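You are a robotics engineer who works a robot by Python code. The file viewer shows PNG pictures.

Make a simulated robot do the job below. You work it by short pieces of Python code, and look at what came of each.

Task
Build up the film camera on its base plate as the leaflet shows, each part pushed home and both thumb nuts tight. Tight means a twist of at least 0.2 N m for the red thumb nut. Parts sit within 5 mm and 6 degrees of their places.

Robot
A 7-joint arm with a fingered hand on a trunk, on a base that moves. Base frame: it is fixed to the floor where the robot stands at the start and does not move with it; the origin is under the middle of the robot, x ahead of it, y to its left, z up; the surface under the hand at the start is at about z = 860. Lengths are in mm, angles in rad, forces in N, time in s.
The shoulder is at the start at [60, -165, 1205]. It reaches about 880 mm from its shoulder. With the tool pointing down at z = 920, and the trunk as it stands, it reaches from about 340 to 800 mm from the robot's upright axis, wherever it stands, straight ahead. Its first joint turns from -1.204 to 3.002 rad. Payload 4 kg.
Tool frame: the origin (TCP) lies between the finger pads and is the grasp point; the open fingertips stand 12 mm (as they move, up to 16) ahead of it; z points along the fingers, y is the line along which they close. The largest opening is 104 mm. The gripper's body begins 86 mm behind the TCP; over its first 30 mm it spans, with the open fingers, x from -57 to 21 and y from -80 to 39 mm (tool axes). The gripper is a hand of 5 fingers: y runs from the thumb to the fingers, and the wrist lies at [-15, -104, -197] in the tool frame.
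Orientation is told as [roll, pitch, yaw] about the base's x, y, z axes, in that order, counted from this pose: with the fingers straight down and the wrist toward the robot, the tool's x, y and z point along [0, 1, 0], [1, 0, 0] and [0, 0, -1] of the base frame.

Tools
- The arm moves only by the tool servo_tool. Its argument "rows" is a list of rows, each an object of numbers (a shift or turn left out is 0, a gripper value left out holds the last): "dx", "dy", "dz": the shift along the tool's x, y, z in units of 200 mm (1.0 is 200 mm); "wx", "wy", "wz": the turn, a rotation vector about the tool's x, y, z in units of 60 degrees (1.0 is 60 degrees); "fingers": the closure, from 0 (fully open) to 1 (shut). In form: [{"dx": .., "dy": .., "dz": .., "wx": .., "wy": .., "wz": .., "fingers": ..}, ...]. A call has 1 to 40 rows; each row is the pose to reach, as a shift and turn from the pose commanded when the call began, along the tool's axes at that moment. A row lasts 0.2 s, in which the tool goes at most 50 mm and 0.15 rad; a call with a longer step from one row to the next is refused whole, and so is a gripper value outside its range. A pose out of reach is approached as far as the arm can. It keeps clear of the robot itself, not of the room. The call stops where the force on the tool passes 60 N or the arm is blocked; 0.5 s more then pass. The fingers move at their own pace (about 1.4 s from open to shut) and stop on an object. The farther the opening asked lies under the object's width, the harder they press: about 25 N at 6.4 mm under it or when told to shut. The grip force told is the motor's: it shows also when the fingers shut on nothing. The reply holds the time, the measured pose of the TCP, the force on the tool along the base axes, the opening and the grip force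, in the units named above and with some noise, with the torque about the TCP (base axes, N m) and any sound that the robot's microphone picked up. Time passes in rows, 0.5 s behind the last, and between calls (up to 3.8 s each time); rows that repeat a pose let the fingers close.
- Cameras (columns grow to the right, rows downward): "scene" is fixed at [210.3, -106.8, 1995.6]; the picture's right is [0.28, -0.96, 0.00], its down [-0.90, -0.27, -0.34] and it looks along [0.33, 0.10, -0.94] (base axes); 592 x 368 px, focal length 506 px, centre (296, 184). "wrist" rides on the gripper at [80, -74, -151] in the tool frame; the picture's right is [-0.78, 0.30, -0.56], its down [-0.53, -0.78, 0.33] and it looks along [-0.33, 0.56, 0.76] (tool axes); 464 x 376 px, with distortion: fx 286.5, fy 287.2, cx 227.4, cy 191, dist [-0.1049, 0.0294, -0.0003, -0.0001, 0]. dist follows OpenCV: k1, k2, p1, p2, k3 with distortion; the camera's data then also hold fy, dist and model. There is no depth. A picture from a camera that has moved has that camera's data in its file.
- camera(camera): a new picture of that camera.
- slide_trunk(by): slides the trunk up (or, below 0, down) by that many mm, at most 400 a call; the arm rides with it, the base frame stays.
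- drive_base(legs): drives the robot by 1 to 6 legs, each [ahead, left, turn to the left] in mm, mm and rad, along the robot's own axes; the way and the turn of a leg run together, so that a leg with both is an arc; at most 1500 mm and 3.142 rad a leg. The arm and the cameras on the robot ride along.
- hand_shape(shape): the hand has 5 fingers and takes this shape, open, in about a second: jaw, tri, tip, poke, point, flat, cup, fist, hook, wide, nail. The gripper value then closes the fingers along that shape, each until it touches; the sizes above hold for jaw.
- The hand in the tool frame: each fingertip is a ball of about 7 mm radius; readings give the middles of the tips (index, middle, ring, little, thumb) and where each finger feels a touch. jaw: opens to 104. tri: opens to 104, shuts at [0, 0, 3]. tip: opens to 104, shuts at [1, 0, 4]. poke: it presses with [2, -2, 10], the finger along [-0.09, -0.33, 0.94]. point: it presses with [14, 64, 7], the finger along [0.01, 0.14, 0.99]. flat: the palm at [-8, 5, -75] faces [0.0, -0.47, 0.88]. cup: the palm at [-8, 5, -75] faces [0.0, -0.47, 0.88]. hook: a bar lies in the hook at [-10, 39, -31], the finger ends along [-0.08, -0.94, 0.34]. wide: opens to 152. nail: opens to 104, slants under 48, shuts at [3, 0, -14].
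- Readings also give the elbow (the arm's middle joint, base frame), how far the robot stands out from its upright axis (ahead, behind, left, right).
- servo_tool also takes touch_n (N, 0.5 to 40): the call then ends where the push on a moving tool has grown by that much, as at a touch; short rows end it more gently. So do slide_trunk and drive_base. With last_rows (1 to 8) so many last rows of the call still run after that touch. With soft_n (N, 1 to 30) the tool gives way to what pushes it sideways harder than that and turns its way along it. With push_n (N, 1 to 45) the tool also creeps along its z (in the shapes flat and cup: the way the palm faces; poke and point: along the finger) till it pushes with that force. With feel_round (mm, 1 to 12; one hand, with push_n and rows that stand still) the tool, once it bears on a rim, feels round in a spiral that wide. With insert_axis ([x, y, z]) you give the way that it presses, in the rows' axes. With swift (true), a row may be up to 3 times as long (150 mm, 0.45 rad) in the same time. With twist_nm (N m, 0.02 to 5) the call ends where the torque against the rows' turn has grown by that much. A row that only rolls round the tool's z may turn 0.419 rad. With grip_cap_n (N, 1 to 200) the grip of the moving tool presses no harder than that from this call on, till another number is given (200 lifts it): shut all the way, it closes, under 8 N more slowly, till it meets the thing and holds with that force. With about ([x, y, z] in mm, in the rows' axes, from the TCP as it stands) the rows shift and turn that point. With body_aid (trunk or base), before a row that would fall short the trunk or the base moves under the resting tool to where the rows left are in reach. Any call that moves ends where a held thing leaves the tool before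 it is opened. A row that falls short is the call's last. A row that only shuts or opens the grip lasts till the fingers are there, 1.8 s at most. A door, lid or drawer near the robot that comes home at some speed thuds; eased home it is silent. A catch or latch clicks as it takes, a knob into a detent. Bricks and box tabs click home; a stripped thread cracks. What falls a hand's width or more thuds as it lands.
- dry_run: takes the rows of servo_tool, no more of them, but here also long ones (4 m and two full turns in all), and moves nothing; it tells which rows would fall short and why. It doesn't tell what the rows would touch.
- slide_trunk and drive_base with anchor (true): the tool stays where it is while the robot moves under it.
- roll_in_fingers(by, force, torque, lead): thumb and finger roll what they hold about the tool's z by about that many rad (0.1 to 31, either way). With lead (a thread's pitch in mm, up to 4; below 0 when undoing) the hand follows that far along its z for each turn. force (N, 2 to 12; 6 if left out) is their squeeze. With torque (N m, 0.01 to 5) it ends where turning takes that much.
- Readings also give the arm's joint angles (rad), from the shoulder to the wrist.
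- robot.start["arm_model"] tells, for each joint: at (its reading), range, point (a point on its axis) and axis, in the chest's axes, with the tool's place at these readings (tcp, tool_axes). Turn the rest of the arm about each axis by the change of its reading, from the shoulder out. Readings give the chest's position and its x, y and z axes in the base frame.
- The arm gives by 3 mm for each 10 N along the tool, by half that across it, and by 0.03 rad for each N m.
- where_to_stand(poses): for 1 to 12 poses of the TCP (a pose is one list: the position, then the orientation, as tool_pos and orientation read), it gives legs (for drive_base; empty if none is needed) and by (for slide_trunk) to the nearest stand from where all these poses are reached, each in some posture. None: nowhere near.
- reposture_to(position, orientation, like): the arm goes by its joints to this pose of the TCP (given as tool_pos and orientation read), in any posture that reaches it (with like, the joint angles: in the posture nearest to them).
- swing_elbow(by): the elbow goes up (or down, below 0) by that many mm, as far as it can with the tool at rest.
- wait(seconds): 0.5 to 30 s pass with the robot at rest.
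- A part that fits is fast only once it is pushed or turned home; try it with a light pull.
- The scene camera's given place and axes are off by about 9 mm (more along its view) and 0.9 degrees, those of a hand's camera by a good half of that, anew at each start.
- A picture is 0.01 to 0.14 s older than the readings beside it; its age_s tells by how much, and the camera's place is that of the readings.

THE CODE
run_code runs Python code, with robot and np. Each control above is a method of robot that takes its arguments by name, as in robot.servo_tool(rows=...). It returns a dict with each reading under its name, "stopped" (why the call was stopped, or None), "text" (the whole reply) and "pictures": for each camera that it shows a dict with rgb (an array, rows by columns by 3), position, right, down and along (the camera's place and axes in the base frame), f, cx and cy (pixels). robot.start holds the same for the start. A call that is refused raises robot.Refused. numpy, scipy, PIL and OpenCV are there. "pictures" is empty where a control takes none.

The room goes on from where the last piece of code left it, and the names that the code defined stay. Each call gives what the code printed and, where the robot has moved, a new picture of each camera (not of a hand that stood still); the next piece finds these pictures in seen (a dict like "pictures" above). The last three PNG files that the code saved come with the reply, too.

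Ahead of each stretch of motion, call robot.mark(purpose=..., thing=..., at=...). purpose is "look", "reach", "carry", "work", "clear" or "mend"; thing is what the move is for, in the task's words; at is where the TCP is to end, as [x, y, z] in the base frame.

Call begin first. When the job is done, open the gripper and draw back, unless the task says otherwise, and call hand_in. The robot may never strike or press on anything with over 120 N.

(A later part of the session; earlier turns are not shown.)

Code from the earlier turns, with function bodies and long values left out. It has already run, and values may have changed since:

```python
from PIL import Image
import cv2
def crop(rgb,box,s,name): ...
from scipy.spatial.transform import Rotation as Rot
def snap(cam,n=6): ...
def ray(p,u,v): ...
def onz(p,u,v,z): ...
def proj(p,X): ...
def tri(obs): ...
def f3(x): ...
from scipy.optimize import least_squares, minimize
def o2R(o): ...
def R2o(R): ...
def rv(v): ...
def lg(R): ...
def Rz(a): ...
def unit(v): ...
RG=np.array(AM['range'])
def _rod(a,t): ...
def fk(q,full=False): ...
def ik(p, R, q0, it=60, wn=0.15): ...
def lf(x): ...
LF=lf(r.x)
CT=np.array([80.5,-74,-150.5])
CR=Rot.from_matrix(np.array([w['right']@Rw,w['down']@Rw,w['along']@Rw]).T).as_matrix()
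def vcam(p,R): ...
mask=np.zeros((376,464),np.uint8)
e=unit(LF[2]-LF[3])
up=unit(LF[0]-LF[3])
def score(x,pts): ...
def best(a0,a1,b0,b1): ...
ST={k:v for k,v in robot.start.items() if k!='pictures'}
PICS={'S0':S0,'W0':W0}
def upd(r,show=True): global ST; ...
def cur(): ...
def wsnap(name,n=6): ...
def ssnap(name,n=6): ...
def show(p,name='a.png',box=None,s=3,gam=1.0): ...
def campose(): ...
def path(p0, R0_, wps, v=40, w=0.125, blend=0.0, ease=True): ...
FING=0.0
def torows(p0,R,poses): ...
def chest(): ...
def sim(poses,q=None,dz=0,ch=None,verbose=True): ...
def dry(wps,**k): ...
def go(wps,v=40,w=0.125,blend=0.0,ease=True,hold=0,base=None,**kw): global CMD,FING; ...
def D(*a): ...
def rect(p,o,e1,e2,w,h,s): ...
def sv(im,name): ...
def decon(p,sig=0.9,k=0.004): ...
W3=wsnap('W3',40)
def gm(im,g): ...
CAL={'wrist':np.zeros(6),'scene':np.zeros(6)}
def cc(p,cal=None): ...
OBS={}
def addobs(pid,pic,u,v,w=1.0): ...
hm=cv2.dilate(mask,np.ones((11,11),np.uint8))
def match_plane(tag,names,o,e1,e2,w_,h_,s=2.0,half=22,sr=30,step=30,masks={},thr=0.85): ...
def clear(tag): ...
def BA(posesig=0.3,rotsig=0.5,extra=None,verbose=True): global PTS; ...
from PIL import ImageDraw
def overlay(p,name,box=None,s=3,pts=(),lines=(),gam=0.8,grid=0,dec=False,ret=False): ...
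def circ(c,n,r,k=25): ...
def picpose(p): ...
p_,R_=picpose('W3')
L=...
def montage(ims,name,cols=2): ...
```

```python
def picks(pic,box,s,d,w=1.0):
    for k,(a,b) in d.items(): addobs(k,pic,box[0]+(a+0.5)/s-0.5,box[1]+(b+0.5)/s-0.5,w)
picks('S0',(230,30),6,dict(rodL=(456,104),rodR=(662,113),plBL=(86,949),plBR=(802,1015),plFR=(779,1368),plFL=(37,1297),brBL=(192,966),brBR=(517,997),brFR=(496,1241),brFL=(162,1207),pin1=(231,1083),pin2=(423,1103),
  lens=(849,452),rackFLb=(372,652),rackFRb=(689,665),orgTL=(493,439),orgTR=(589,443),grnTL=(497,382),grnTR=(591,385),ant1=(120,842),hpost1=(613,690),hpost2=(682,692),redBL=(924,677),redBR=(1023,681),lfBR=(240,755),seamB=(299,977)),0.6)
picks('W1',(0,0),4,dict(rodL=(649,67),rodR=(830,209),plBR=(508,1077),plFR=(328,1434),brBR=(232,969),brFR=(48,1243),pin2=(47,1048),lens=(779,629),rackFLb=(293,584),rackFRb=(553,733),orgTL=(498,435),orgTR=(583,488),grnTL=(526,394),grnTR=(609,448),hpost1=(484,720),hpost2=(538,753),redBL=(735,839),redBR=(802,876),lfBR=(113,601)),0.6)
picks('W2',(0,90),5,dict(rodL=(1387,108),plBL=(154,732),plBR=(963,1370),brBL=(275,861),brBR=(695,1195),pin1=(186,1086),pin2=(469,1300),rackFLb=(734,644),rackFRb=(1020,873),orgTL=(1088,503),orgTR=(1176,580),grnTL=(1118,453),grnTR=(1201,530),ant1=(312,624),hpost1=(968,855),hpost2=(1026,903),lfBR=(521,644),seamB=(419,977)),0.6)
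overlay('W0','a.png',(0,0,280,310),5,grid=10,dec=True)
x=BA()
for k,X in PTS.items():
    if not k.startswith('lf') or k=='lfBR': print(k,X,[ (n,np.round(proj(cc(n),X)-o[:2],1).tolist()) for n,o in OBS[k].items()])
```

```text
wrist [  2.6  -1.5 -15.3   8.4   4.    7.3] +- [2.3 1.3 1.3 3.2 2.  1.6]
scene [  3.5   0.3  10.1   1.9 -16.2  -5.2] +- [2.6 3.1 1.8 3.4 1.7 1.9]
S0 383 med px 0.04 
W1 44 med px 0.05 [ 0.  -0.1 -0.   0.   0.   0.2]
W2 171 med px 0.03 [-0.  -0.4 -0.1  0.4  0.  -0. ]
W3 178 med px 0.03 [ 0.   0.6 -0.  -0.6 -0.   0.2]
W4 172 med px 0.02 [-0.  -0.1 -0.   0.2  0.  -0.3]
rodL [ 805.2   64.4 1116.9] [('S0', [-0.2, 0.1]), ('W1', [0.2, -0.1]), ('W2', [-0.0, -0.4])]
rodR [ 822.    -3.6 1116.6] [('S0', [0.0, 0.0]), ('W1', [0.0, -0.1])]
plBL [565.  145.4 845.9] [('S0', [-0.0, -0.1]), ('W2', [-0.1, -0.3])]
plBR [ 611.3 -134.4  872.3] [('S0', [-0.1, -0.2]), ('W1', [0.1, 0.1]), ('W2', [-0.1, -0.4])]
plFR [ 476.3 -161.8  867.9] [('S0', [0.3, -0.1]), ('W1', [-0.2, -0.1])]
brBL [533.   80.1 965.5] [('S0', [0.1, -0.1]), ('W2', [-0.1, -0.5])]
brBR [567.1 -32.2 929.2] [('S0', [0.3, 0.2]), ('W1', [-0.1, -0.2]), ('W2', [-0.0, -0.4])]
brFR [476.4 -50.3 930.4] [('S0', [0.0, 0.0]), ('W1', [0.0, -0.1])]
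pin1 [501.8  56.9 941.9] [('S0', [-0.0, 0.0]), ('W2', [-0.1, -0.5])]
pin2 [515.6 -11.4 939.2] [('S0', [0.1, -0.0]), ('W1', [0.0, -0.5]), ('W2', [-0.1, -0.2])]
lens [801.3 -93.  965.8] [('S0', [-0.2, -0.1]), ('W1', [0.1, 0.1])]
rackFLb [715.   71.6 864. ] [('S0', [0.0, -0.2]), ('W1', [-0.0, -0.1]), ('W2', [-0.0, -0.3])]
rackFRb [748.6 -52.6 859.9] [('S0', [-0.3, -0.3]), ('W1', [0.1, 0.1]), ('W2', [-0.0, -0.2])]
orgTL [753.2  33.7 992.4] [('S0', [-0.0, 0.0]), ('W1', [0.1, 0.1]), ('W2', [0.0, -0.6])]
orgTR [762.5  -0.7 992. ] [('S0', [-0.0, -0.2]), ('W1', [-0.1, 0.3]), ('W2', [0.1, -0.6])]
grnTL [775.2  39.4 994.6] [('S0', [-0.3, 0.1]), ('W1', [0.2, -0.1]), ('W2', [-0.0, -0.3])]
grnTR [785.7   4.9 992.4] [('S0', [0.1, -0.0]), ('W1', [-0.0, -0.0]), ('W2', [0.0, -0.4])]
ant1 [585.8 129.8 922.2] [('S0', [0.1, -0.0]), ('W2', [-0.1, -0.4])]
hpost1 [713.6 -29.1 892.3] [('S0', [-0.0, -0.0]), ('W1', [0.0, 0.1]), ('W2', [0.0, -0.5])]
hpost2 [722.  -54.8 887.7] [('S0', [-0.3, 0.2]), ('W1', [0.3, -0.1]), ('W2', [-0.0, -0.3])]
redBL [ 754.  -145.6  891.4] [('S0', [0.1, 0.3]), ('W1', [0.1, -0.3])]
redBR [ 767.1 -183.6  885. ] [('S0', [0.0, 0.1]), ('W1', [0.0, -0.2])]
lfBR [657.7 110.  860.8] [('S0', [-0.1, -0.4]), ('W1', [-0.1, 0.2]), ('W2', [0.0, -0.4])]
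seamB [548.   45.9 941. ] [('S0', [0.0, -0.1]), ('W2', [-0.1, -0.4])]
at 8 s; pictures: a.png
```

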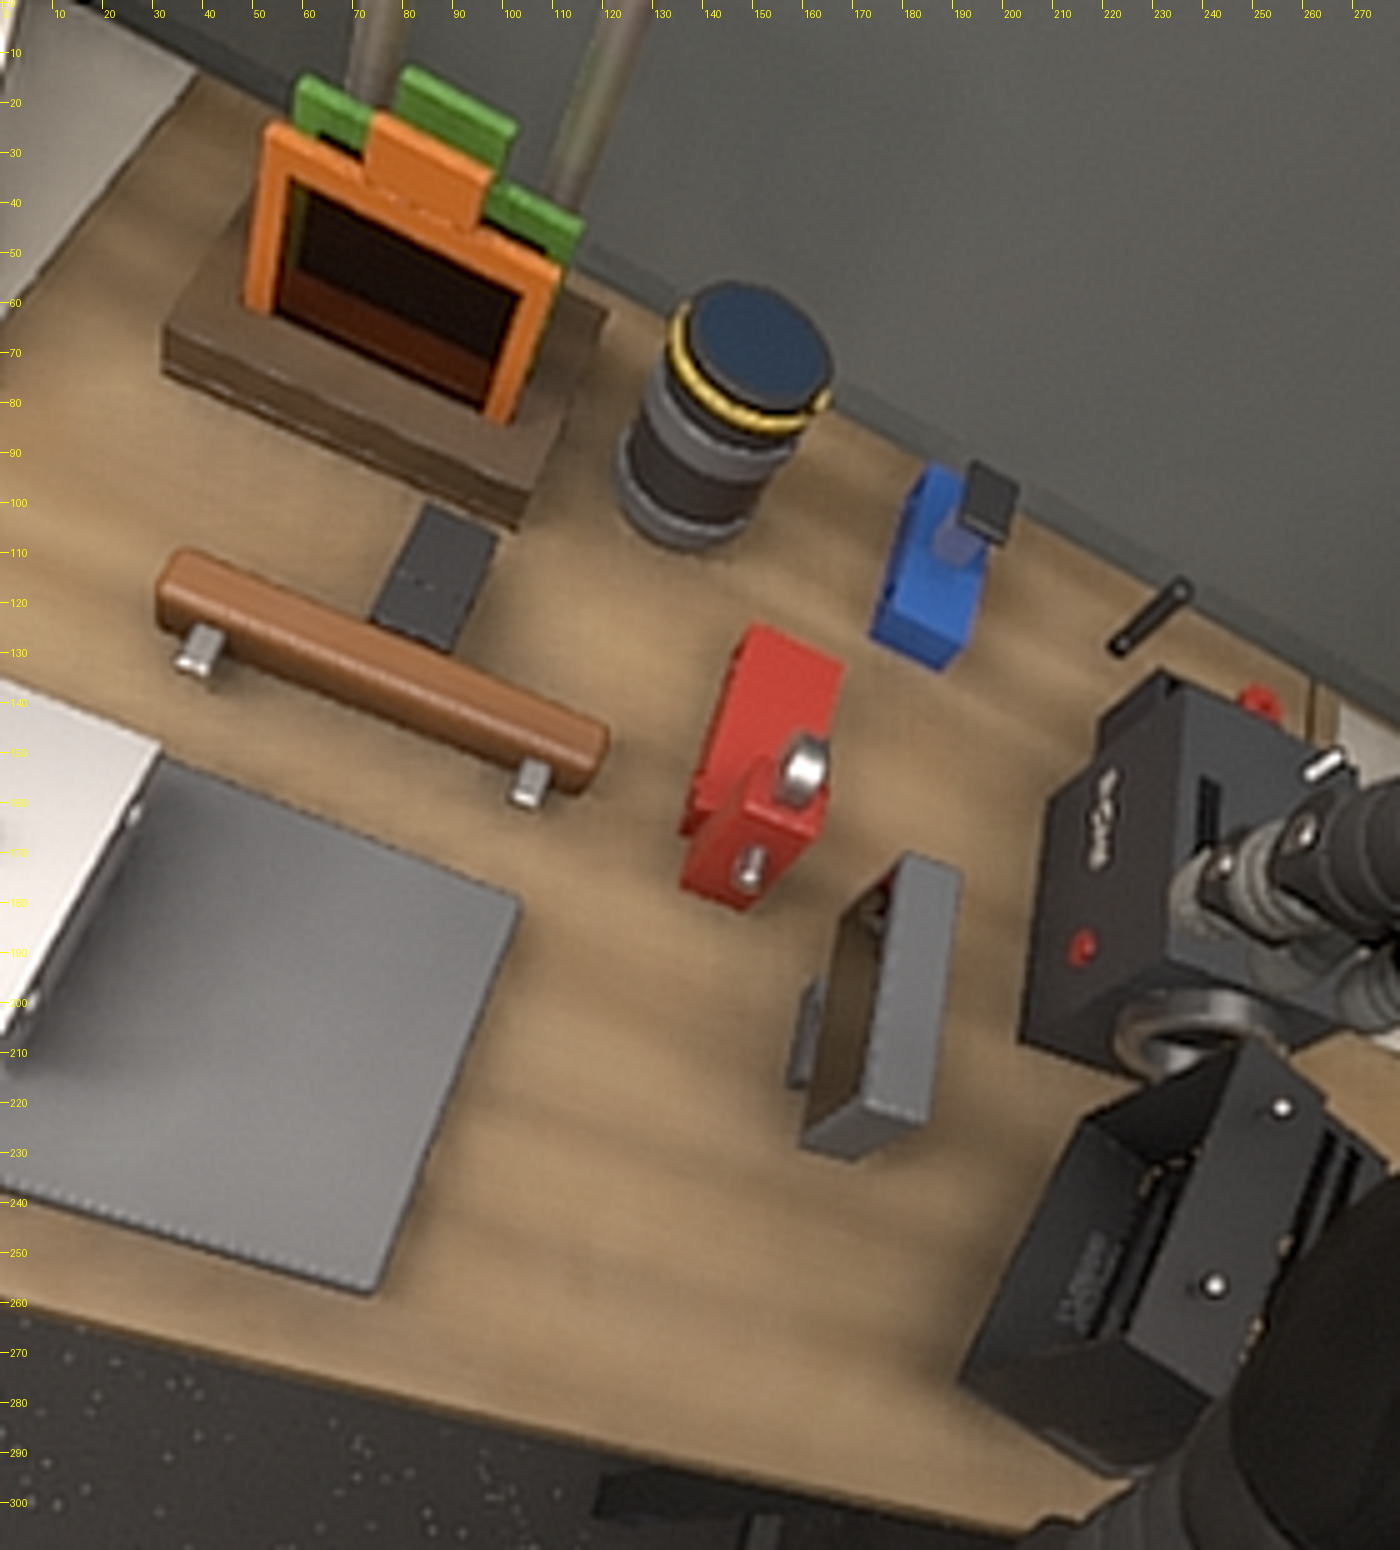

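```python
picks('W0',(0,0),5,dict(plBR=(523,902),plFR=(375,1296),brBR=(161,746),lens=(760,343),rackFLb=(161,374),rackFRb=(518,533),orgTL=(377,110),orgTR=(493,170),grnTL=(406,66),grnTR=(517,123),hpost1=(430,501),hpost2=(501,535),redBL=(755,623),redBR=(844,664)),0.6)
TIPOBS=[([5.3,57.9,2.9],(170+430/6-.5,140+248/6-.5)),([-11.3,59.6,4.2],(170+526/6-.5,140+303/6-.5)),([-28.4,59.5,-0.3],(170+630/6-.5,140+356/6-.5)),([-0.2,-58.7,2.0],(170+157/6-.5,140+1172/6-.5))]
FLAT=[['plBL','plBR','plFR'],['brBL','brBR','brFR','seamB'],['pin1','pin2'],['rackFLb','rackFRb','lfBR'],['rodL','rodR'],['orgTL','orgTR','grnTL','grnTR'],['hpost1','hpost2'],['redBL','redBR']]
def extra(x,X):
    c=cc(vcam(np.zeros(3),np.eye(3)),{'wrist':x[:6]});o=[(proj(c,t)-uv)/2.0 for t,uv in TIPOBS]
    for g in FLAT:
        z=np.array([X[k][2] for k in g]);o.append((z-z.mean())/0.3)
    return np.concatenate(o)
extra.ids={k for g in FLAT for k in g}
x=BA(extra=extra)
for k,X in PTS.items():
    if not k.startswith('lf') or k=='lfBR': print(k,X,[ (n,np.round(proj(cc(n),X)-o[:2],1).tolist()) for n,o in OBS[k].items()])
for k,z in (('plFL',PTS['plBR'][2]),('brFL',PTS['brBR'][2])): print(k,onz(cc('S0'),*OBS[k]['S0'][:2],z))
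```

```text
wrist [  0.4  -1.7 -14.6   6.2   3.7   8.5] +- [0.8 0.8 1.1 2.6 1.9 1.3]
scene [  2.1  -0.   11.6   0.6 -16.4  -3.3] +- [1.8 3.  1.3 3.1 1.4 1.5]
S0 383 med px 0.04 
W0 14 med px 0.12 [ 0.1  0.   0.2 -0.1  0.3  0.1]
W1 44 med px 0.05 [-0.  -0.1 -0.1  0.1 -0.1  0.1]
W2 171 med px 0.03 [-0.1 -0.5 -0.1  0.6 -0.1  0.1]
W3 178 med px 0.03 [-0.   0.8 -0.2 -0.7 -0.1  0.1]
W4 172 med px 0.02 [ 0.  -0.2  0.1  0.3  0.1 -0.3]
rodL [ 804.8   65.5 1114.6] [('S0', [-0.2, 0.0]), ('W1', [0.1, -0.1]), ('W2', [-0.1, -0.6])]
rodR [ 821.1   -2.8 1114.6] [('S0', [0.0, 0.0]), ('W1', [-0.0, -0.2])]
plBL [557.1 140.7 868.3] [('S0', [0.3, -0.2]), ('W2', [-0.3, -0.6])]
plBR [ 610.6 -133.4  868.3] [('S0', [-0.0, -0.1]), ('W1', [0.0, 0.1]), ('W2', [-0.5, -0.7]), ('W0', [0.4, 0.1])]
plFR [ 474.6 -160.3  868.3] [('S0', [0.4, -0.1]), ('W1', [-0.2, 0.3]), ('W0', [0.1, -0.5])]
brBL [543.   87.2 927.7] [('S0', [0.4, 0.2]), ('W2', [-0.2, -0.8])]
brBR [565.8 -30.7 927.7] [('S0', [0.2, 0.2]), ('W1', [-0.4, -0.1]), ('W2', [-0.2, -0.5]), ('W0', [0.6, -0.3])]
brFR [475.3 -48.7 927.7] [('S0', [-0.0, 0.1]), ('W1', [-0.1, -0.1])]
pin1 [501.5  58.7 937.4] [('S0', [0.0, 0.1]), ('W2', [-0.2, -0.7])]
pin2 [514.6  -9.9 937.4] [('S0', [0.1, -0.0]), ('W1', [-0.1, -0.5]), ('W2', [-0.2, -0.4])]
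lens [798.2 -91.6 966.2] [('S0', [-0.4, 0.0]), ('W1', [-0.1, -0.1]), ('W0', [0.5, 0.2])]
rackFLb [715.2  73.5 859.6] [('S0', [-0.1, -0.2]), ('W1', [-0.2, -0.1]), ('W2', [-0.5, -0.5]), ('W0', [0.9, 0.3])]
rackFRb [746.3 -51.6 859.5] [('S0', [-0.3, -0.2]), ('W1', [-0.0, 0.1]), ('W2', [0.2, -0.2]), ('W0', [-0.0, -0.2])]
orgTL [751.4  34.8 991.4] [('S0', [-0.1, 0.2]), ('W1', [-0.3, -0.1]), ('W2', [0.0, -0.8]), ('W0', [0.6, 0.2])]
orgTR [760.4   0.3 991.3] [('S0', [-0.1, -0.0]), ('W1', [-0.3, 0.2]), ('W2', [0.3, -0.7]), ('W0', [0.3, 0.1])]
grnTL [775.1  40.7 991.4] [('S0', [-0.4, 0.0]), ('W1', [0.1, -0.1]), ('W2', [-0.3, -0.4]), ('W0', [0.5, 0.1])]
grnTR [784.    6.1 991.4] [('S0', [-0.1, 0.1]), ('W1', [-0.3, -0.2]), ('W2', [0.1, -0.7]), ('W0', [0.4, 0.6])]
ant1 [585.  131.1 920.4] [('S0', [0.1, -0.0]), ('W2', [-0.2, -0.6])]
hpost1 [714.2 -28.1 887.6] [('S0', [0.2, -0.2]), ('W1', [0.2, 0.1]), ('W2', [-0.2, -0.7]), ('W0', [-0.1, 0.3])]
hpost2 [719.9 -53.6 887.6] [('S0', [-0.3, 0.2]), ('W1', [0.1, -0.2]), ('W2', [0.2, -0.4]), ('W0', [-0.0, 0.1])]
redBL [ 754.1 -144.8  887.3] [('S0', [0.2, 0.2]), ('W1', [0.0, -0.4]), ('W0', [0.0, 0.2])]
redBR [ 763.4 -182.   887.3] [('S0', [-0.1, 0.2]), ('W1', [0.3, -0.1]), ('W0', [-0.0, 0.0])]
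lfBR [656.5 111.1 859.5] [('S0', [-0.0, -0.3]), ('W1', [-0.3, 0.2]), ('W2', [0.0, -0.6])]
seamB [550.8  48.  927.7] [('S0', [0.5, 0.0]), ('W2', [-0.3, -0.7])]
plFL [419.7 113.7 868.3]
brFL [452.9  69.7 927.7]
at 8 s; pictures: none, as the robot has not moved
```

```python
AO=np.array([520.55,-39.7,860.]);ATH=np.radians(11.15)
AR=np.array([[np.sin(ATH),-np.cos(ATH),0],[np.cos(ATH),np.sin(ATH),0],[0,0,1]]).T
def B(*x): return AO+AR@np.array(x[0] if len(x)==1 else x,float)
def A(X): return (np.asarray(X,float)-AO)@AR
def TR(z,y):
    z=unit(z);y=np.array(y,float);y=unit(y-z*(y@z));return AR@np.array([np.cross(y,z),y,z]).T
def YAW(d): return Rz(np.radians(d))
DOWN=TR([0,0,-1],[0,1,0])
def onplane(pic,u,v,axis,val):
    o,d=ray(cc(pic),u,v);o=A(o);d=d@AR;return o+d*(val-o[axis])/d[axis]
for k,X in PTS.items():
    if not k.startswith('lf') or k=='lfBR': print(k,A(X),end='; ')
print();print('glints',onplane('W0',133/5,815/5,0,0),onplane('W0',33/5,1000/5,0,0))
print('chest',A(ST['chest position']))
def iks(p,R,dz=0,n=40,ch=None,top=6,pr=True):
    c,Rc=ch or chest();c=c+[0,0,dz];rng=np.random.default_rng(0);out=[]
    for i in range(n):
        q0=np.array([rng.uniform(0,2),rng.uniform(0,1.4),rng.uniform(-1.6,.6),1.5,rng.uniform(-2.8,2.8),rng.uniform(-1.8,1.8),rng.uniform(-2.8,2.8)])
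        q,e1,e2=ik(Rc.T@(p-c),Rc.T@R,q0,it=50)
        if e1<1 and e2<0.01 and not any(np.abs(q-o).max()<0.5 for o in out): out.append(q)
    out.sort(key=lambda q:-np.minimum(q-RG[:,0],RG[:,1]-q).min())
    if pr:
        for q in out[:top]: print('  ',np.round(q,2).tolist(),'m %.2f'%np.minimum(q-RG[:,0],RG[:,1]-q).min(),'elbowA',A(c+Rc@fk(q,True)[2][3]))
    return out
ROD=YAW(12)@TR([0,1,0],[-1,0,0]);print(ROD.T@AR)
print('rodL');iks(B(-48,299,160),ROD,n=25)
print('ins');iks(B(165,30,53),DOWN,n=25);print(ST['joint angles'])
```

```text
rodL [-48.2 299.2 254.6]; rodR [ 21.9 302.  254.6]; plBL [-169.9   70.8    8.3]; plBR [109.3  70.3   8.3]; plFR [109.4 -68.4   8.3]; brBL [-120.2   46.6   67.7]; brBR [-0.1 46.1 67.7]; brFR [  0.  -46.1  67.7]; pin1 [-100.3    0.3   77.4]; pin2 [-30.4  -0.1  77.4]; lens [104.6 262.4 106.2]; rackFLb [-73.5 212.9  -0.4]; rackFRb [ 55.3 219.2  -0.5]; orgTL [-28.4 240.9 131.4]; orgTR [  7.2 243.1 131.3]; grnTL [-29.6 265.3 131.4]; grnTR [  6.  267.3 131.4]; ant1 [-155.2   96.3   60.4]; hpost1 [ 26.  192.2  27.6]; hpost2 [ 52.2 192.9  27.6]; redBL [148.3 208.8  27.3]; redBR [186.6 210.7  27.3]; lfBR [-121.6  162.6   -0.5]; seamB [-80.2  46.6  67.7]; 
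glints [ 0.  28.8 53.5] [  0.  -29.2  50.7]
chest [-126.5 -422.2  343.3]
[[ 0.   0.  -1. ]
 [-1.  -0.2  0. ]
 [-0.2  1.   0. ]]
rodL
   [0.78, 0.68, -0.81, 1.44, -0.84, 0.36, 0.25] m 1.08 elbowA [ 235.2 -160.2  158.7]
   [1.29, 0.81, -1.65, 1.44, 0.84, 0.36, -1.02] m 0.91 elbowA [ 266.4 -124.3  274.8]
   [1.34, 0.81, -1.73, 1.44, -2.2, -0.39, 2.05] m 0.66 elbowA [ 265.4 -120.6  285.1]
   [0.54, 0.19, -0.03, 1.44, -1.71, 0.91, 0.52] m 0.59 elbowA [  96.2 -174.2   67.5]
   [0.6, 0.44, -0.37, 1.44, 1.73, -0.64, -2.62] m 0.38 elbowA [ 172.1 -173.6   97. ]
   [1.79, -0.31, 2.52, 1.44, 2.61, 1.64, -0.8] m 0.05 elbowA [-60.  -41.3 398.8]
ins
   [-0.7, 1.81, 0.26, 2.19, 0.78, -0.73, 1.2] m 0.32 elbowA [ 363.1 -293.   397. ]
   [0.8, 1.49, -1.09, 2.19, 0.83, -0.92, 0.94] m 0.32 elbowA [ 371.4 -322.5  318.6]
   [0.03, 1.29, -0.2, 2.19, 0.83, -1.1, 0.75] m 0.32 elbowA [ 360.3 -339.7  247.9]
   [0.06, 0.53, 0.24, 2.19, 0.58, -1.63, 0.13] m 0.32 elbowA [ 212.2 -327.2   55.4]
   [-0.0, 1.23, -0.14, 2.19, -2.32, 1.14, -2.43] m 0.32 elbowA [ 354.5 -342.6  229.5]
   [0.94, 1.49, -1.24, 2.19, -2.31, 0.91, -2.19] m 0.32 elbowA [ 371.6 -321.2  322.5]
[1.375, 0.063, -1.435, 1.723, -2.779, 1.435, -1.824]
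at 8 s; pictures: none, as the robot has not moved
```

```python
overlay('S4','a.png',(370,85,520,275),7,grid=10,gam=0.6)
overlay('S0','b.png',(80,140,260,255),8,grid=10,gam=0.7)
overlay('W0','c.png',(150,100,330,310),7,grid=10,gam=0.5,dec=True)
```

```text
at 8 s; pictures: a.png, b.png, c.png
```

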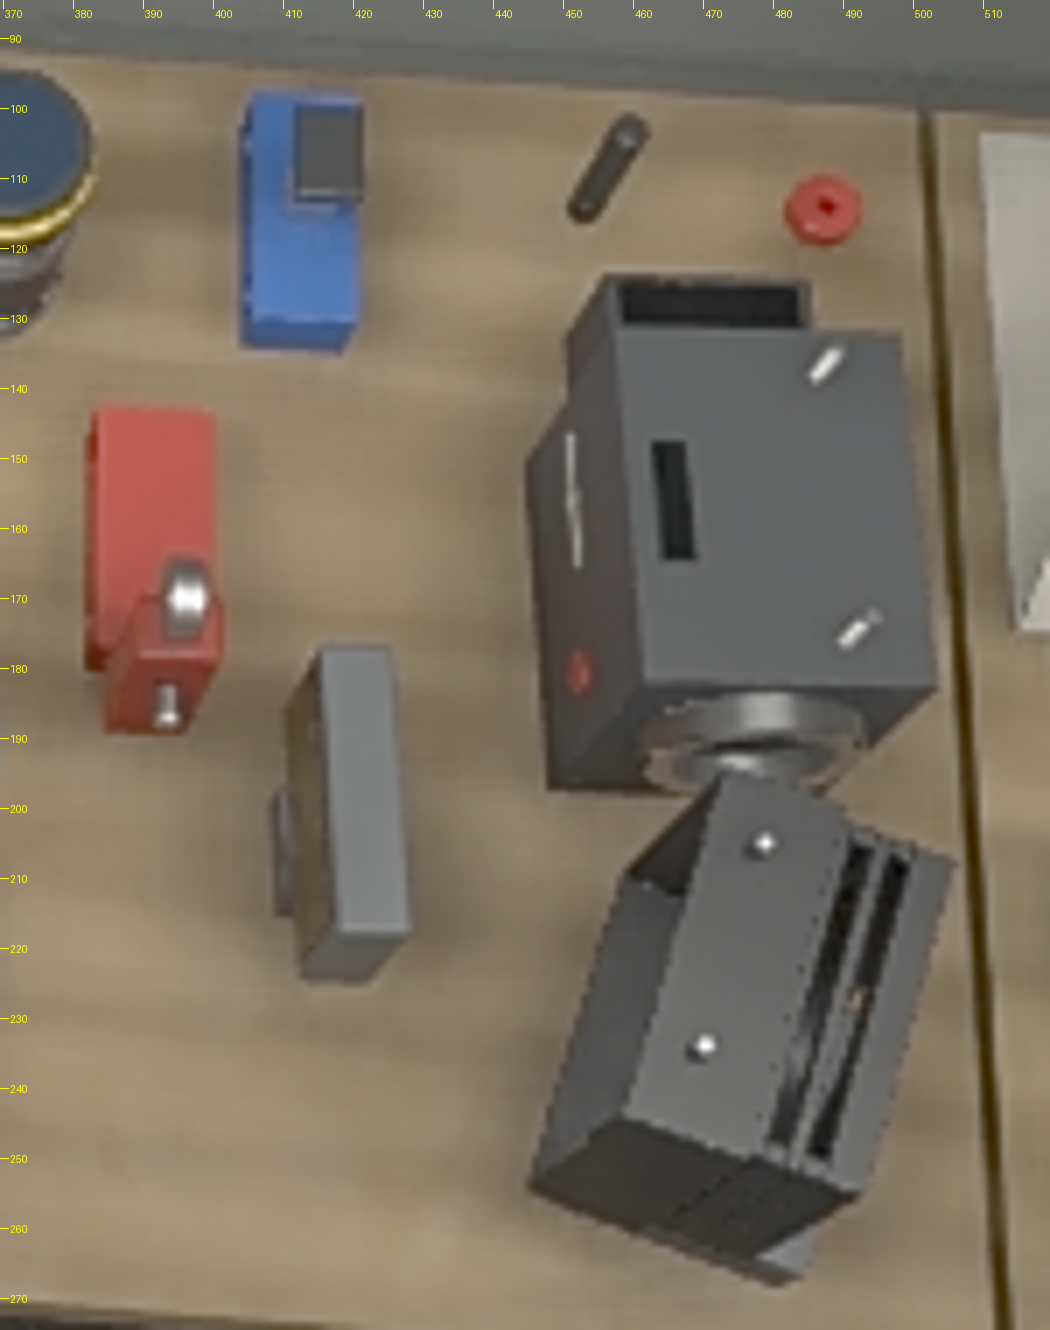

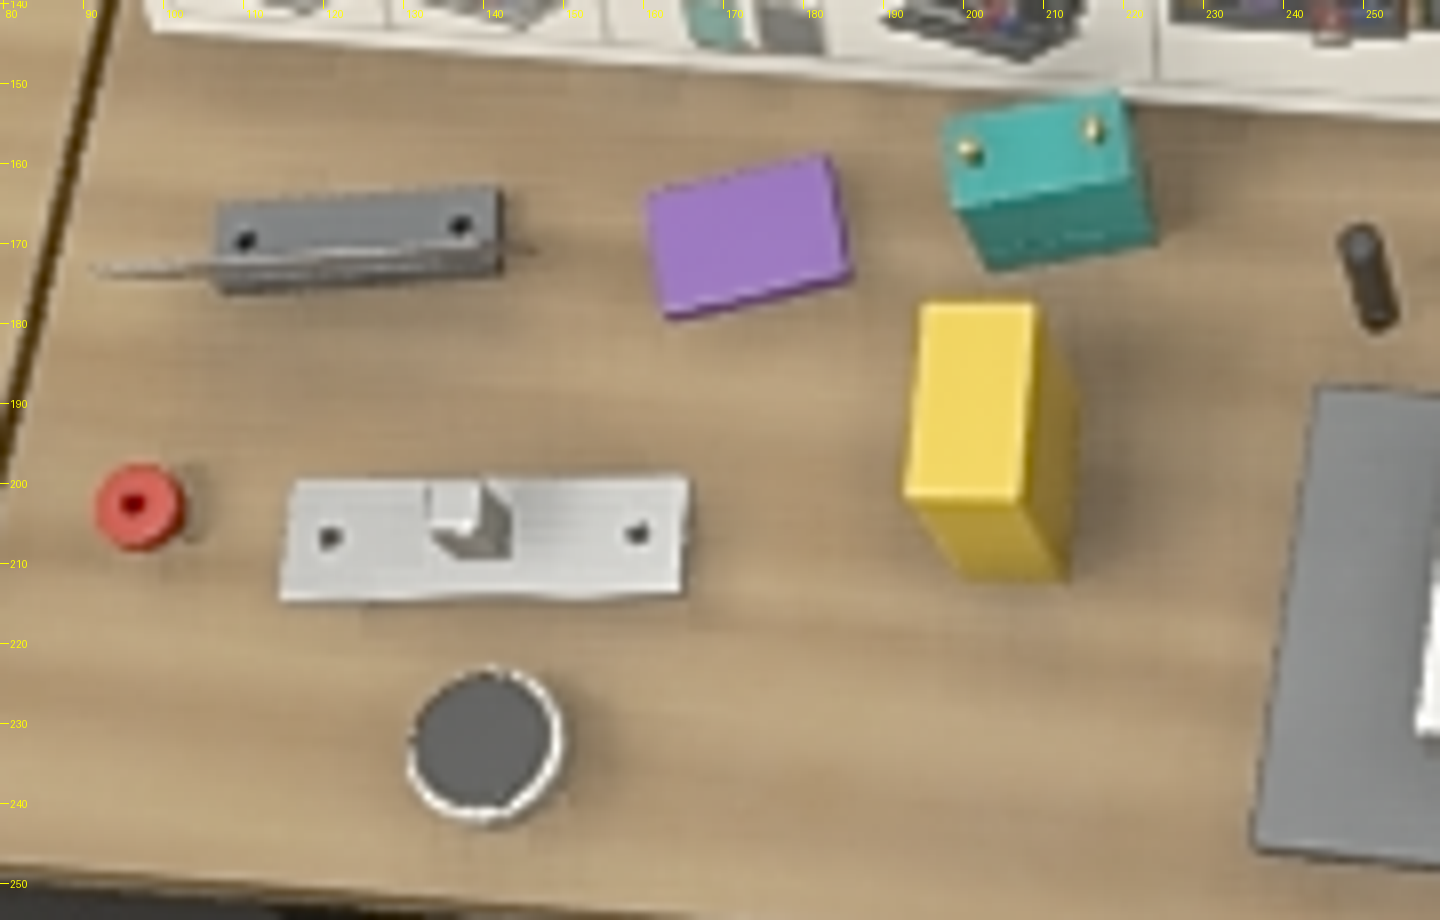

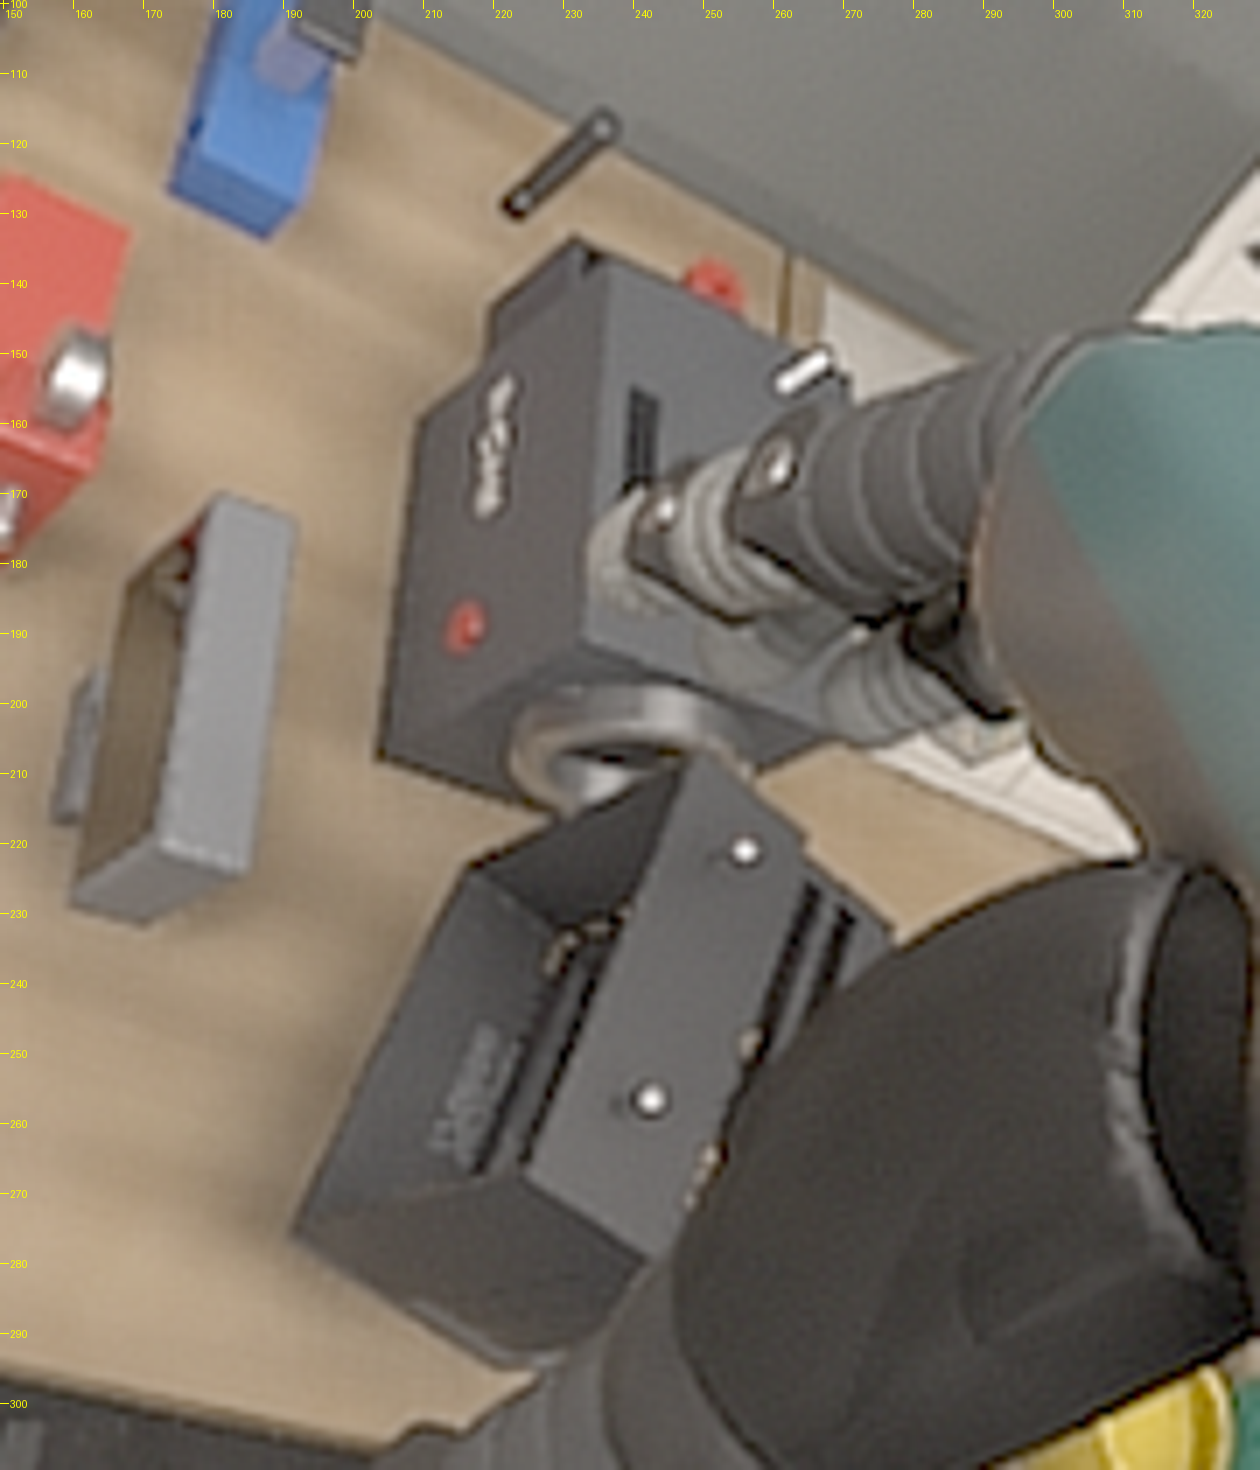

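```python
def px(box,s,a,b): return (box[0]+(a+0.5)/s-0.5,box[1]+(b+0.5)/s-0.5)
OB={}
def boxpt(x,s): # x: U,V,yawdeg,su,sv,w0,w1
    return B(np.r_[x[:2],0]+YAW(x[2])@np.array([s[0]*x[3]/2,s[1]*x[4]/2,x[5]+(x[6]-x[5])*s[2]]))
def fitbox(name,obs,x0,fix=(5,)):
    fr=[i for i in range(7) if i not in fix];x0=np.array(x0,float)
    def f(y):
        x=x0.copy();x[fr]=y
        return np.concatenate([(proj(cc(pic),boxpt(x,s))-px(box,sc,*ab)) for pic,box,sc,d in obs for s,ab in d.items()]+[(y-x0[fr])*0.003])
    r=least_squares(f,x0[fr]);x=x0.copy();x[fr]=r.x;OB[name]=x;print(name,x,'rms %.2f'%np.sqrt(np.mean(r.fun**2)));return x
def boxlines(x,col=(0,255,0)):
    c=lambda *s:boxpt(x,s)
    return [(np.array([c(-1,-1,h),c(1,-1,h),c(1,1,h),c(-1,1,h),c(-1,-1,h)]),col) for h in(0,1)]+[(np.array([c(a,b,0),c(a,b,1)]),col) for a in(-1,1) for b in(-1,1)]
sA=('S4',(370,85),7);sB=('S0',(80,140),8);wA=('W0',(150,100),7);wB=('W0',(0,0),5);w1=('W1',(0,0),4)
fitbox('body',[sA+({(-1,1,1):(620,328),(1,1,1):(899,332),(1,-1,1):(936,688),(-1,-1,1):(644,685),(-1,-1,0):(547,790),(-1,1,0):(526,458)},),wA+({(-1,1,1):(611,258),(-1,-1,1):(584,638),(-1,-1,0):(377,759),(-1,1,0):(419,417)},)],[380,160,5,84,120,0,100])
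fitbox('monitor',[sA+({(-1,1,1):(320,647),(1,1,1):(389,647),(1,-1,1):(411,932),(-1,-1,1):(338,932)},),wA+({(-1,1,1):(217,491),(1,1,1):(297,519),(1,-1,1):(247,871),(-1,-1,1):(161,848)},),w1+({(-1,1,1):(836,1087),(1,1,1):(878,1106)},)],[240,50,5,22,90,0,80])
fitbox('redbody',[sA+({(-1,1,1):(95,406),(1,1,1):(216,411),(-1,-1,0):(85,668),(-1,1,0):(86,440)},),wB+({(-1,1,1):(755,623),(1,1,1):(844,664),(-1,-1,0):(679,832),(-1,-1,1):(692,806)},),w1+({(-1,1,1):(735,839),(1,1,1):(802,876),(-1,-1,0):(645,1015)},)],[170,165,3,40,92,0,28])
fitbox('redtower',[sA+({(-1,-1,0):(104,732),(1,-1,0):(187,734),(1,-1,1):(221,655),(-1,-1,1):(133,652),(-1,1,1):(137,594)},),wB+({(-1,-1,0):(680,887),(1,-1,0):(745,911),(1,-1,1):(818,838),(-1,-1,1):(743,805)},),w1+({(-1,-1,0):(639,1064),(1,-1,1):(766,1068),(-1,-1,1):(703,1040),(-1,1,1):(722,999)},)],[170,105,3,28,22,0,62])
fitbox('blue',[sA+({(-1,1,1):(254,91),(1,1,1):(360,95),(-1,-1,0):(239,349),(1,-1,0):(343,353),(1,-1,1):(359,320),(-1,-1,1):(251,315)},),wB+({(-1,1,1):(930,462),(-1,-1,0):(870,636),(1,-1,0):(941,671),(1,-1,1):(969,641),(-1,-1,1):(891,604)},),w1+({(-1,1,1):(896,696),(-1,-1,0):(827,838),(1,-1,0):(881,872),(1,-1,1):(907,859)},)],[220,280,3,36,92,0,26])
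fitbox('hood',[sA+({(-1,1,1):(722,773),(-1,-1,1):(622,1113),(-1,-1,0):(527,1188),(-1,1,0):(622,880),(1,1,1):(958,862),(1,-1,1):(860,1195)},),wA+({(-1,1,1):(692,757),(-1,-1,1):(523,1172),(-1,-1,0):(290,1233),(-1,1,0):(469,868),(1,1,1):(897,935)},)],[370,20,-15,75,104,25,130],fix=())
fitbox('yellow',[sB+({(-1,1,1):(921,303),(1,1,1):(1036,303),(1,-1,1):(1021,501),(-1,-1,1):(903,499),(-1,-1,0):(962,579),(1,-1,0):(1067,581),(1,1,0):(1081,396)},)],[-260,30,0,34,60,0,80])
w2=('W2',(0,90),5)
fitbox('teal',[sB+({(-1,1,1):(940,117),(1,1,1):(1117,92),(1,-1,1):(1131,176),(-1,-1,1):(954,208),(-1,-1,0):(986,272),(1,-1,0):(1158,243)},),w2+({(1,1,1):(201,333),(1,-1,1):(143,402),(1,-1,0):(120,502)},),('W3',(0,0),3,{(1,1,1):(136,880),(1,-1,1):(80,953),(1,-1,0):(42,1035)})],[-250,120,10,52,28,0,50])
fitbox('card',[sB+({(-1,1,1):(644,191),(1,1,1):(826,154),(1,-1,1):(846,270),(-1,-1,1):(662,312),(-1,-1,0):(667,321),(1,-1,0):(853,280)},),('W4',(0,0),3,{(-1,1,1):(236,1007),(1,1,1):(390,1061)})],[-340,100,15,56,40,0,8])
fitbox('topplate',[sB+({(-1,1,1):(293,479),(1,1,1):(689,476),(1,-1,1):(679,594),(-1,-1,1):(279,599)},)],[-400,0,5,120,36,0,6],fix=(5,6))
fitbox('post',[sB+({(-1,1,1):(431,483),(1,1,1):(482,482),(1,-1,1):(476,532),(-1,-1,1):(426,533),(-1,-1,0):(460,558),(1,-1,0):(510,557)},)],[-400,0,5,15,15,6,30])
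fitbox('flagbase',[sB+({(-1,1,1):(217,203),(1,1,1):(499,186),(-1,-1,0):(220,295),(1,-1,0):(503,276),(1,1,0):(504,200)},),('W4',(0,0),3,{(1,1,1):(125,915),(1,-1,0):(66,997)})],[-450,90,5,90,25,0,10])
for n,(a,b,h) in dict(knob=(483,742,14),nutL=(133,503,12),ant1=(1378,316,0),h1=(330,538,6),h2=(637,534,6),f1=(245,241,10),f2=(460,225,10)).items(): print(n,onplane('S0',*px((80,140),8,a,b),2,h))
for n,(a,b,h) in dict(nutR=(827,206,12),ant2=(584,207,0),wall=(500,70,0),tabR=(1005,1320,0)).items(): print(n,onplane('S4',*px((370,85),7,a,b),2,h))
```

```text
body [347.6 158.4   3.6  88.4 120.5   0.  106.4] rms 0.36
monitor [228.3  61.3   4.6  21.6  93.6   0.   81.4] rms 0.14
redbody [169.2 167.5   2.1  39.1  86.2   0.   25.3] rms 0.37
redtower [171.6 112.3   2.3  27.2  18.2   0.   72.2] rms 0.39
blue [216.2 293.9   1.6  36.4  85.5   0.   26.1] rms 0.41
hood [335.5 -10.  -16.3  68.9 107.5  47.3 146.8] rms 0.41
yellow [-253.7   33.3    5.1   31.7   57.3    0.    76.7] rms 0.12
teal [-254.3  120.2   16.    51.3   26.9    0.    52.6] rms 0.71
card [-346.4  101.5   19.4   54.3   37.9    0.     9.5] rms 0.25
topplate [-405.5    1.3    6.2  116.3   36.3    0.     6. ] rms 0.04
post [-405.6    1.5    7.3   14.4   14.3    6.    34.2] rms 0.17
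flagbase [-462.1   89.5   10.1   85.5   24.1    0.    10.3] rms 0.37
knob [-390.5  -61.1   14. ]
nutL [-507.8   -0.2   12. ]
ant1 [-156.2   96.7    0. ]
h1 [-450.6   -3.5    6. ]
h2 [-361.4    6.4    6. ]
f1 [-494.8   84.2   10. ]
f2 [-431.7   95.4   10. ]
nutR [400.2 317.3  12. ]
ant2 [319.1 315.6   0. ]
wall [289.4 368.4   0. ]
tabR [449.3 -68.3  -0. ]
at 8 s; pictures: none, as the robot has not moved
```

```python
OBST={k:OB[k].copy() for k in('body','monitor','redbody','redtower','blue','hood','yellow','teal','card','topplate','post','flagbase')}
OBST['body'][6]=125;OBST['hood'][5:]=0,160;OBST['redtower'][6]=90
OBST.update({k:np.array(v,float) for k,v in dict(plate=[-30,0,0,280,140,0,8],bridge=[-60,0,0,120,92,8,68],rack=[-11,268,2.8,130,106,0,22],orange=[-10.5,239,2.8,92,6,0,112],orangetab=[-10.5,239,2.8,36,6,0,131.5],green=[-11.7,263.5,2.8,92,6,0,112],greentab=[-11.7,263.5,2.8,36,6,0,131.5],
 rodL=[-48.2,299.2,0,15,15,0,255],rodR=[21.9,302,0,15,15,0,255],lens=[104.6,262.4,0,56,56,0,106],handle=[38,160,2,150,75,0,28],ant1=[-156,96.5,0,12,12,0,61],ant2=[319,315.6,0,12,12,0,61],bluepost=[224,294,0,24,30,0,66],flag=[-459,65,10,110,40,0,70],holder=[343,238,3.6,66,40,30,75],
 table=[-50,135,2.3,3000,440,-30,0],wall=[0,455,2.3,3000,200,-100,900],leaf2=[720,250,0,420,200,0,270]).items()})
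LFO=A(PTS['lfBR']);LE=unit(np.r_[(e@AR)[:2],0]);LUP=up@AR;LN=np.cross(LE,LUP)
def hand_spheres(o=104):
    S=[]
    for x in(6,-11,-28): S+=[(x,o/2+7,3,8),(x,o*0.42+14,-16,9),(x,o*0.33+20,-36,10),(x,o*0.17+24,-58,11),(x,26,-80,15)]
    S+=[(-43,o/2+7,-16,8),(-46,o*0.3+20,-45,10),(-44,24,-80,14),(0,-o/2-7,2,8),(0,-o*0.38-18,-18,10),(0,-o*0.25-28,-40,12),(0,-o*0.12-36,-62,16),(0,-44,-88,22),(-17,0,-100,40),(-17,-40,-125,42),(-15,-71,-153,50),(-15,-104,-197,58),(85,-82,-163,30),(50,-85,-165,14)]
    return np.array(S,float)
def sdist(Pa,skip=()):
    out={}
    for k,x in OBST.items():
        if k in skip: continue
        q=(Pa-np.r_[x[:2],(x[5]+x[6])/2])@YAW(x[2]);d=np.abs(q)-[x[3]/2,x[4]/2,(x[6]-x[5])/2]
        out[k]=np.linalg.norm(np.maximum(d,0),axis=1)+np.minimum(d.max(1),0)
    q=(Pa-LFO)@np.array([LE,LUP,LN]).T-[-210,151,-2];d=np.abs(q)-[210,151,2];out['leaflet']=np.linalg.norm(np.maximum(d,0),axis=1)
    return out
def clr(poses,o=None,skip=(),held=None,qs=None,n=5,ch=None):
    best={}
    for i,x in enumerate(poses):
        S=hand_spheres(o if o is not None else 104*(1-x[2]))
        if held is not None: S=np.r_[S,held]
        Pw=x[0]+S[:,:3]@x[1].T;rr=S[:,3]
        if qs is not None:
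            c,Rc=ch or chest();pts=c+fk(qs[i],True)[2]@Rc.T
            Pw=np.r_[Pw,np.linspace(pts[3],pts[5],7)[:-1],np.linspace(pts[1],pts[3],5)[1:-1]];rr=np.r_[rr,[65,55,50,45,45,48],[55,55,55]]
        for k,d in sdist(A(Pw),skip).items():
            d=d-rr;j=d.argmin()
            if k not in best or d[j]<best[k][0]: best[k]=(d[j],i,j)
    print('clear:',[(k,int(v[0]),'row%d'%v[1],'s%d'%v[2]) for k,v in sorted(best.items(),key=lambda t:t[1][0])[:n]])
def jpath(q1,q0=None,n=30):
    c,Rc=chest();q0=np.array(ST['joint angles'] if q0 is None else q0);qs=np.linspace(q0,q1,n);ps=[]
    for q in qs:
        p,R=fk(q);ps.append((c+Rc@p,Rc@R,FING))
    return ps,qs
PRE=B(-22,185,200)
sol=iks(PRE,ROD,n=25)
c,Rc=chest();qpre=ik(Rc.T@(PRE-c),Rc.T@ROD,[1.0,0.9,-1.3,1.8,-0.2,0.4,-0.2],wn=0)[0];print(np.round(qpre,2).tolist())
ps,qs=jpath(qpre);clr(ps,qs=qs)
for x in ps[::3]: print(A(x[0]),x[1][:,2]@AR,x[1][:,0]@AR)
```

```text
[1.1, 1.14, -1.39, 1.93, 1.0, 0.18, -1.28] m 0.58 elbowA [ 334.3 -218.3  274.4]
   [0.43, 0.87, -0.49, 1.93, 1.77, -0.35, -2.32] m 0.58 elbowA [ 287.7 -251.3  145.8]
   [0.66, 1.04, -0.83, 1.93, -0.81, 0.14, 0.39] m 0.58 elbowA [ 319.2 -238.2  205.6]
   [0.29, 0.26, 0.08, 1.93, -1.8, 1.0, 0.81] m 0.58 elbowA [ 123.2 -251.3   34.7]
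   [0.4, 0.83, -0.43, 1.93, -1.43, 0.4, 0.85] m 0.58 elbowA [ 278.6 -253.4  133.5]
   [1.06, 1.14, -1.35, 1.93, -2.2, -0.16, 1.91] m 0.58 elbowA [ 333.9 -219.8  269.7]
[0.8, 1.09, -1.02, 1.93, -0.08, 0.1, -0.28]
clear: [('yellow', 6, 'row11', 's15'), ('teal', 25, 'row9', 's15'), ('hood', 36, 'row17', 's29'), ('leaflet', 52, 'row3', 's10'), ('redtower', 60, 'row28', 's27')]
[-350.6  131.8  185.2] [-0.1  0.4 -0.9] [-1.  -0.3 -0. ]
[-341.8  104.4  142. ] [-0.3  0.1 -0.9] [-0.9 -0.2  0.3]
[-334.5   72.5  124.6] [-0.5 -0.2 -0.8] [-0.8  0.   0.6]
[-325.8   47.9  131.3] [-0.7 -0.4 -0.5] [-0.7  0.4  0.7]
[-311.2   39.   155.1] [-0.9 -0.4 -0.2] [-0.4  0.7  0.6]
[-286.7   48.9  185.9] [-1.  -0.2  0.1] [-0.2  0.9  0.3]
[-249.3   75.1  213.6] [-0.9  0.1  0.4] [ 0.1  1.  -0. ]
[-198.7  110.7  230.2] [-0.8  0.4  0.5] [ 0.2  0.9 -0.4]
[-136.9  146.7  231.3] [-0.6  0.7  0.4] [ 0.2  0.6 -0.8]
[-68.5 174.4 216.8] [-0.4  0.9  0.2] [ 0.1  0.2 -1. ]
at 8 s; pictures: none, as the robot has not moved
```

```python
def plan(wps,skip=(),held=None,o=None,dryrun=True,q=None,start=None,**k):
    p0,R=start or campose();ps=path(p0,R,wps,**k);c,Rc=chest();q=np.array(ST['joint angles'] if q is None else q);qs=[];worst=0
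    for x in ps:
        q,e1,e2=ik(Rc.T@(x[0]-c),Rc.T@x[1],q,it=12,wn=0.05);qs.append(q);worst=max(worst,e1+300*e2)
    Q=np.array(qs);print('rows',len(ps),'err %.1f'%worst,'q',np.round(q,2).tolist(),'margin',np.round(np.minimum(Q-RG[:,0],RG[:,1]-Q).min(0),2).tolist(),'elbowA',A(c+Rc@fk(q,True)[2][3]))
    clr(ps,o=o,skip=skip,held=held,qs=qs)
    if dryrun and start is None:
        pp=ps if len(ps)<=40 else [ps[int(round(i))] for i in np.linspace(0,len(ps)-1,40)]
        print(robot.dry_run(rows=torows(p0,R,pp))['text'].split('fingertips at')[0])
    return ps,qs
p0,Rr=campose();ps,qs=jpath(qpre,n=9)
PRE=B(-25,195,185)
wps=[]
for i in range(1,9):
    s=i/8;pa=A(p0)*(1-s)+A(PRE)*s+np.array([0,-70,75])*np.sin(np.pi*s)**0.8
    wps.append((B(pa),ps[i][1] if i<8 else ROD,0.58*min(1,s*2)))
_=plan(wps,w=0.14)
```

```text
rows 34 err 0.0 q [0.67, 1.0, -0.87, 1.88, -0.64, 0.15, 0.19] margin [1.56, 0.5, 1.14, 0.62, 0.14, 0.59, 1.2] elbowA [ 312.8 -231.   199.5]
clear: [('hood', 36, 'row16', 's29'), ('redtower', 38, 'row29', 's27'), ('orangetab', 55, 'row33', 's18'), ('plate', 62, 'row33', 's27'), ('bridge', 64, 'row33', 's27')]
would fall short: row 24, 25, 26, 27, 28, 29, 30, 31, 32, 33, 34 (row 24: joint 5 at its end (1 is at the shoulder); short by 5.0 mm and 2.601 rad; another posture of the arm reaches the last pose; with body_aid the robot looks for a place from which the rows are in reach)
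at 8 s; pictures: scene, wrist
```

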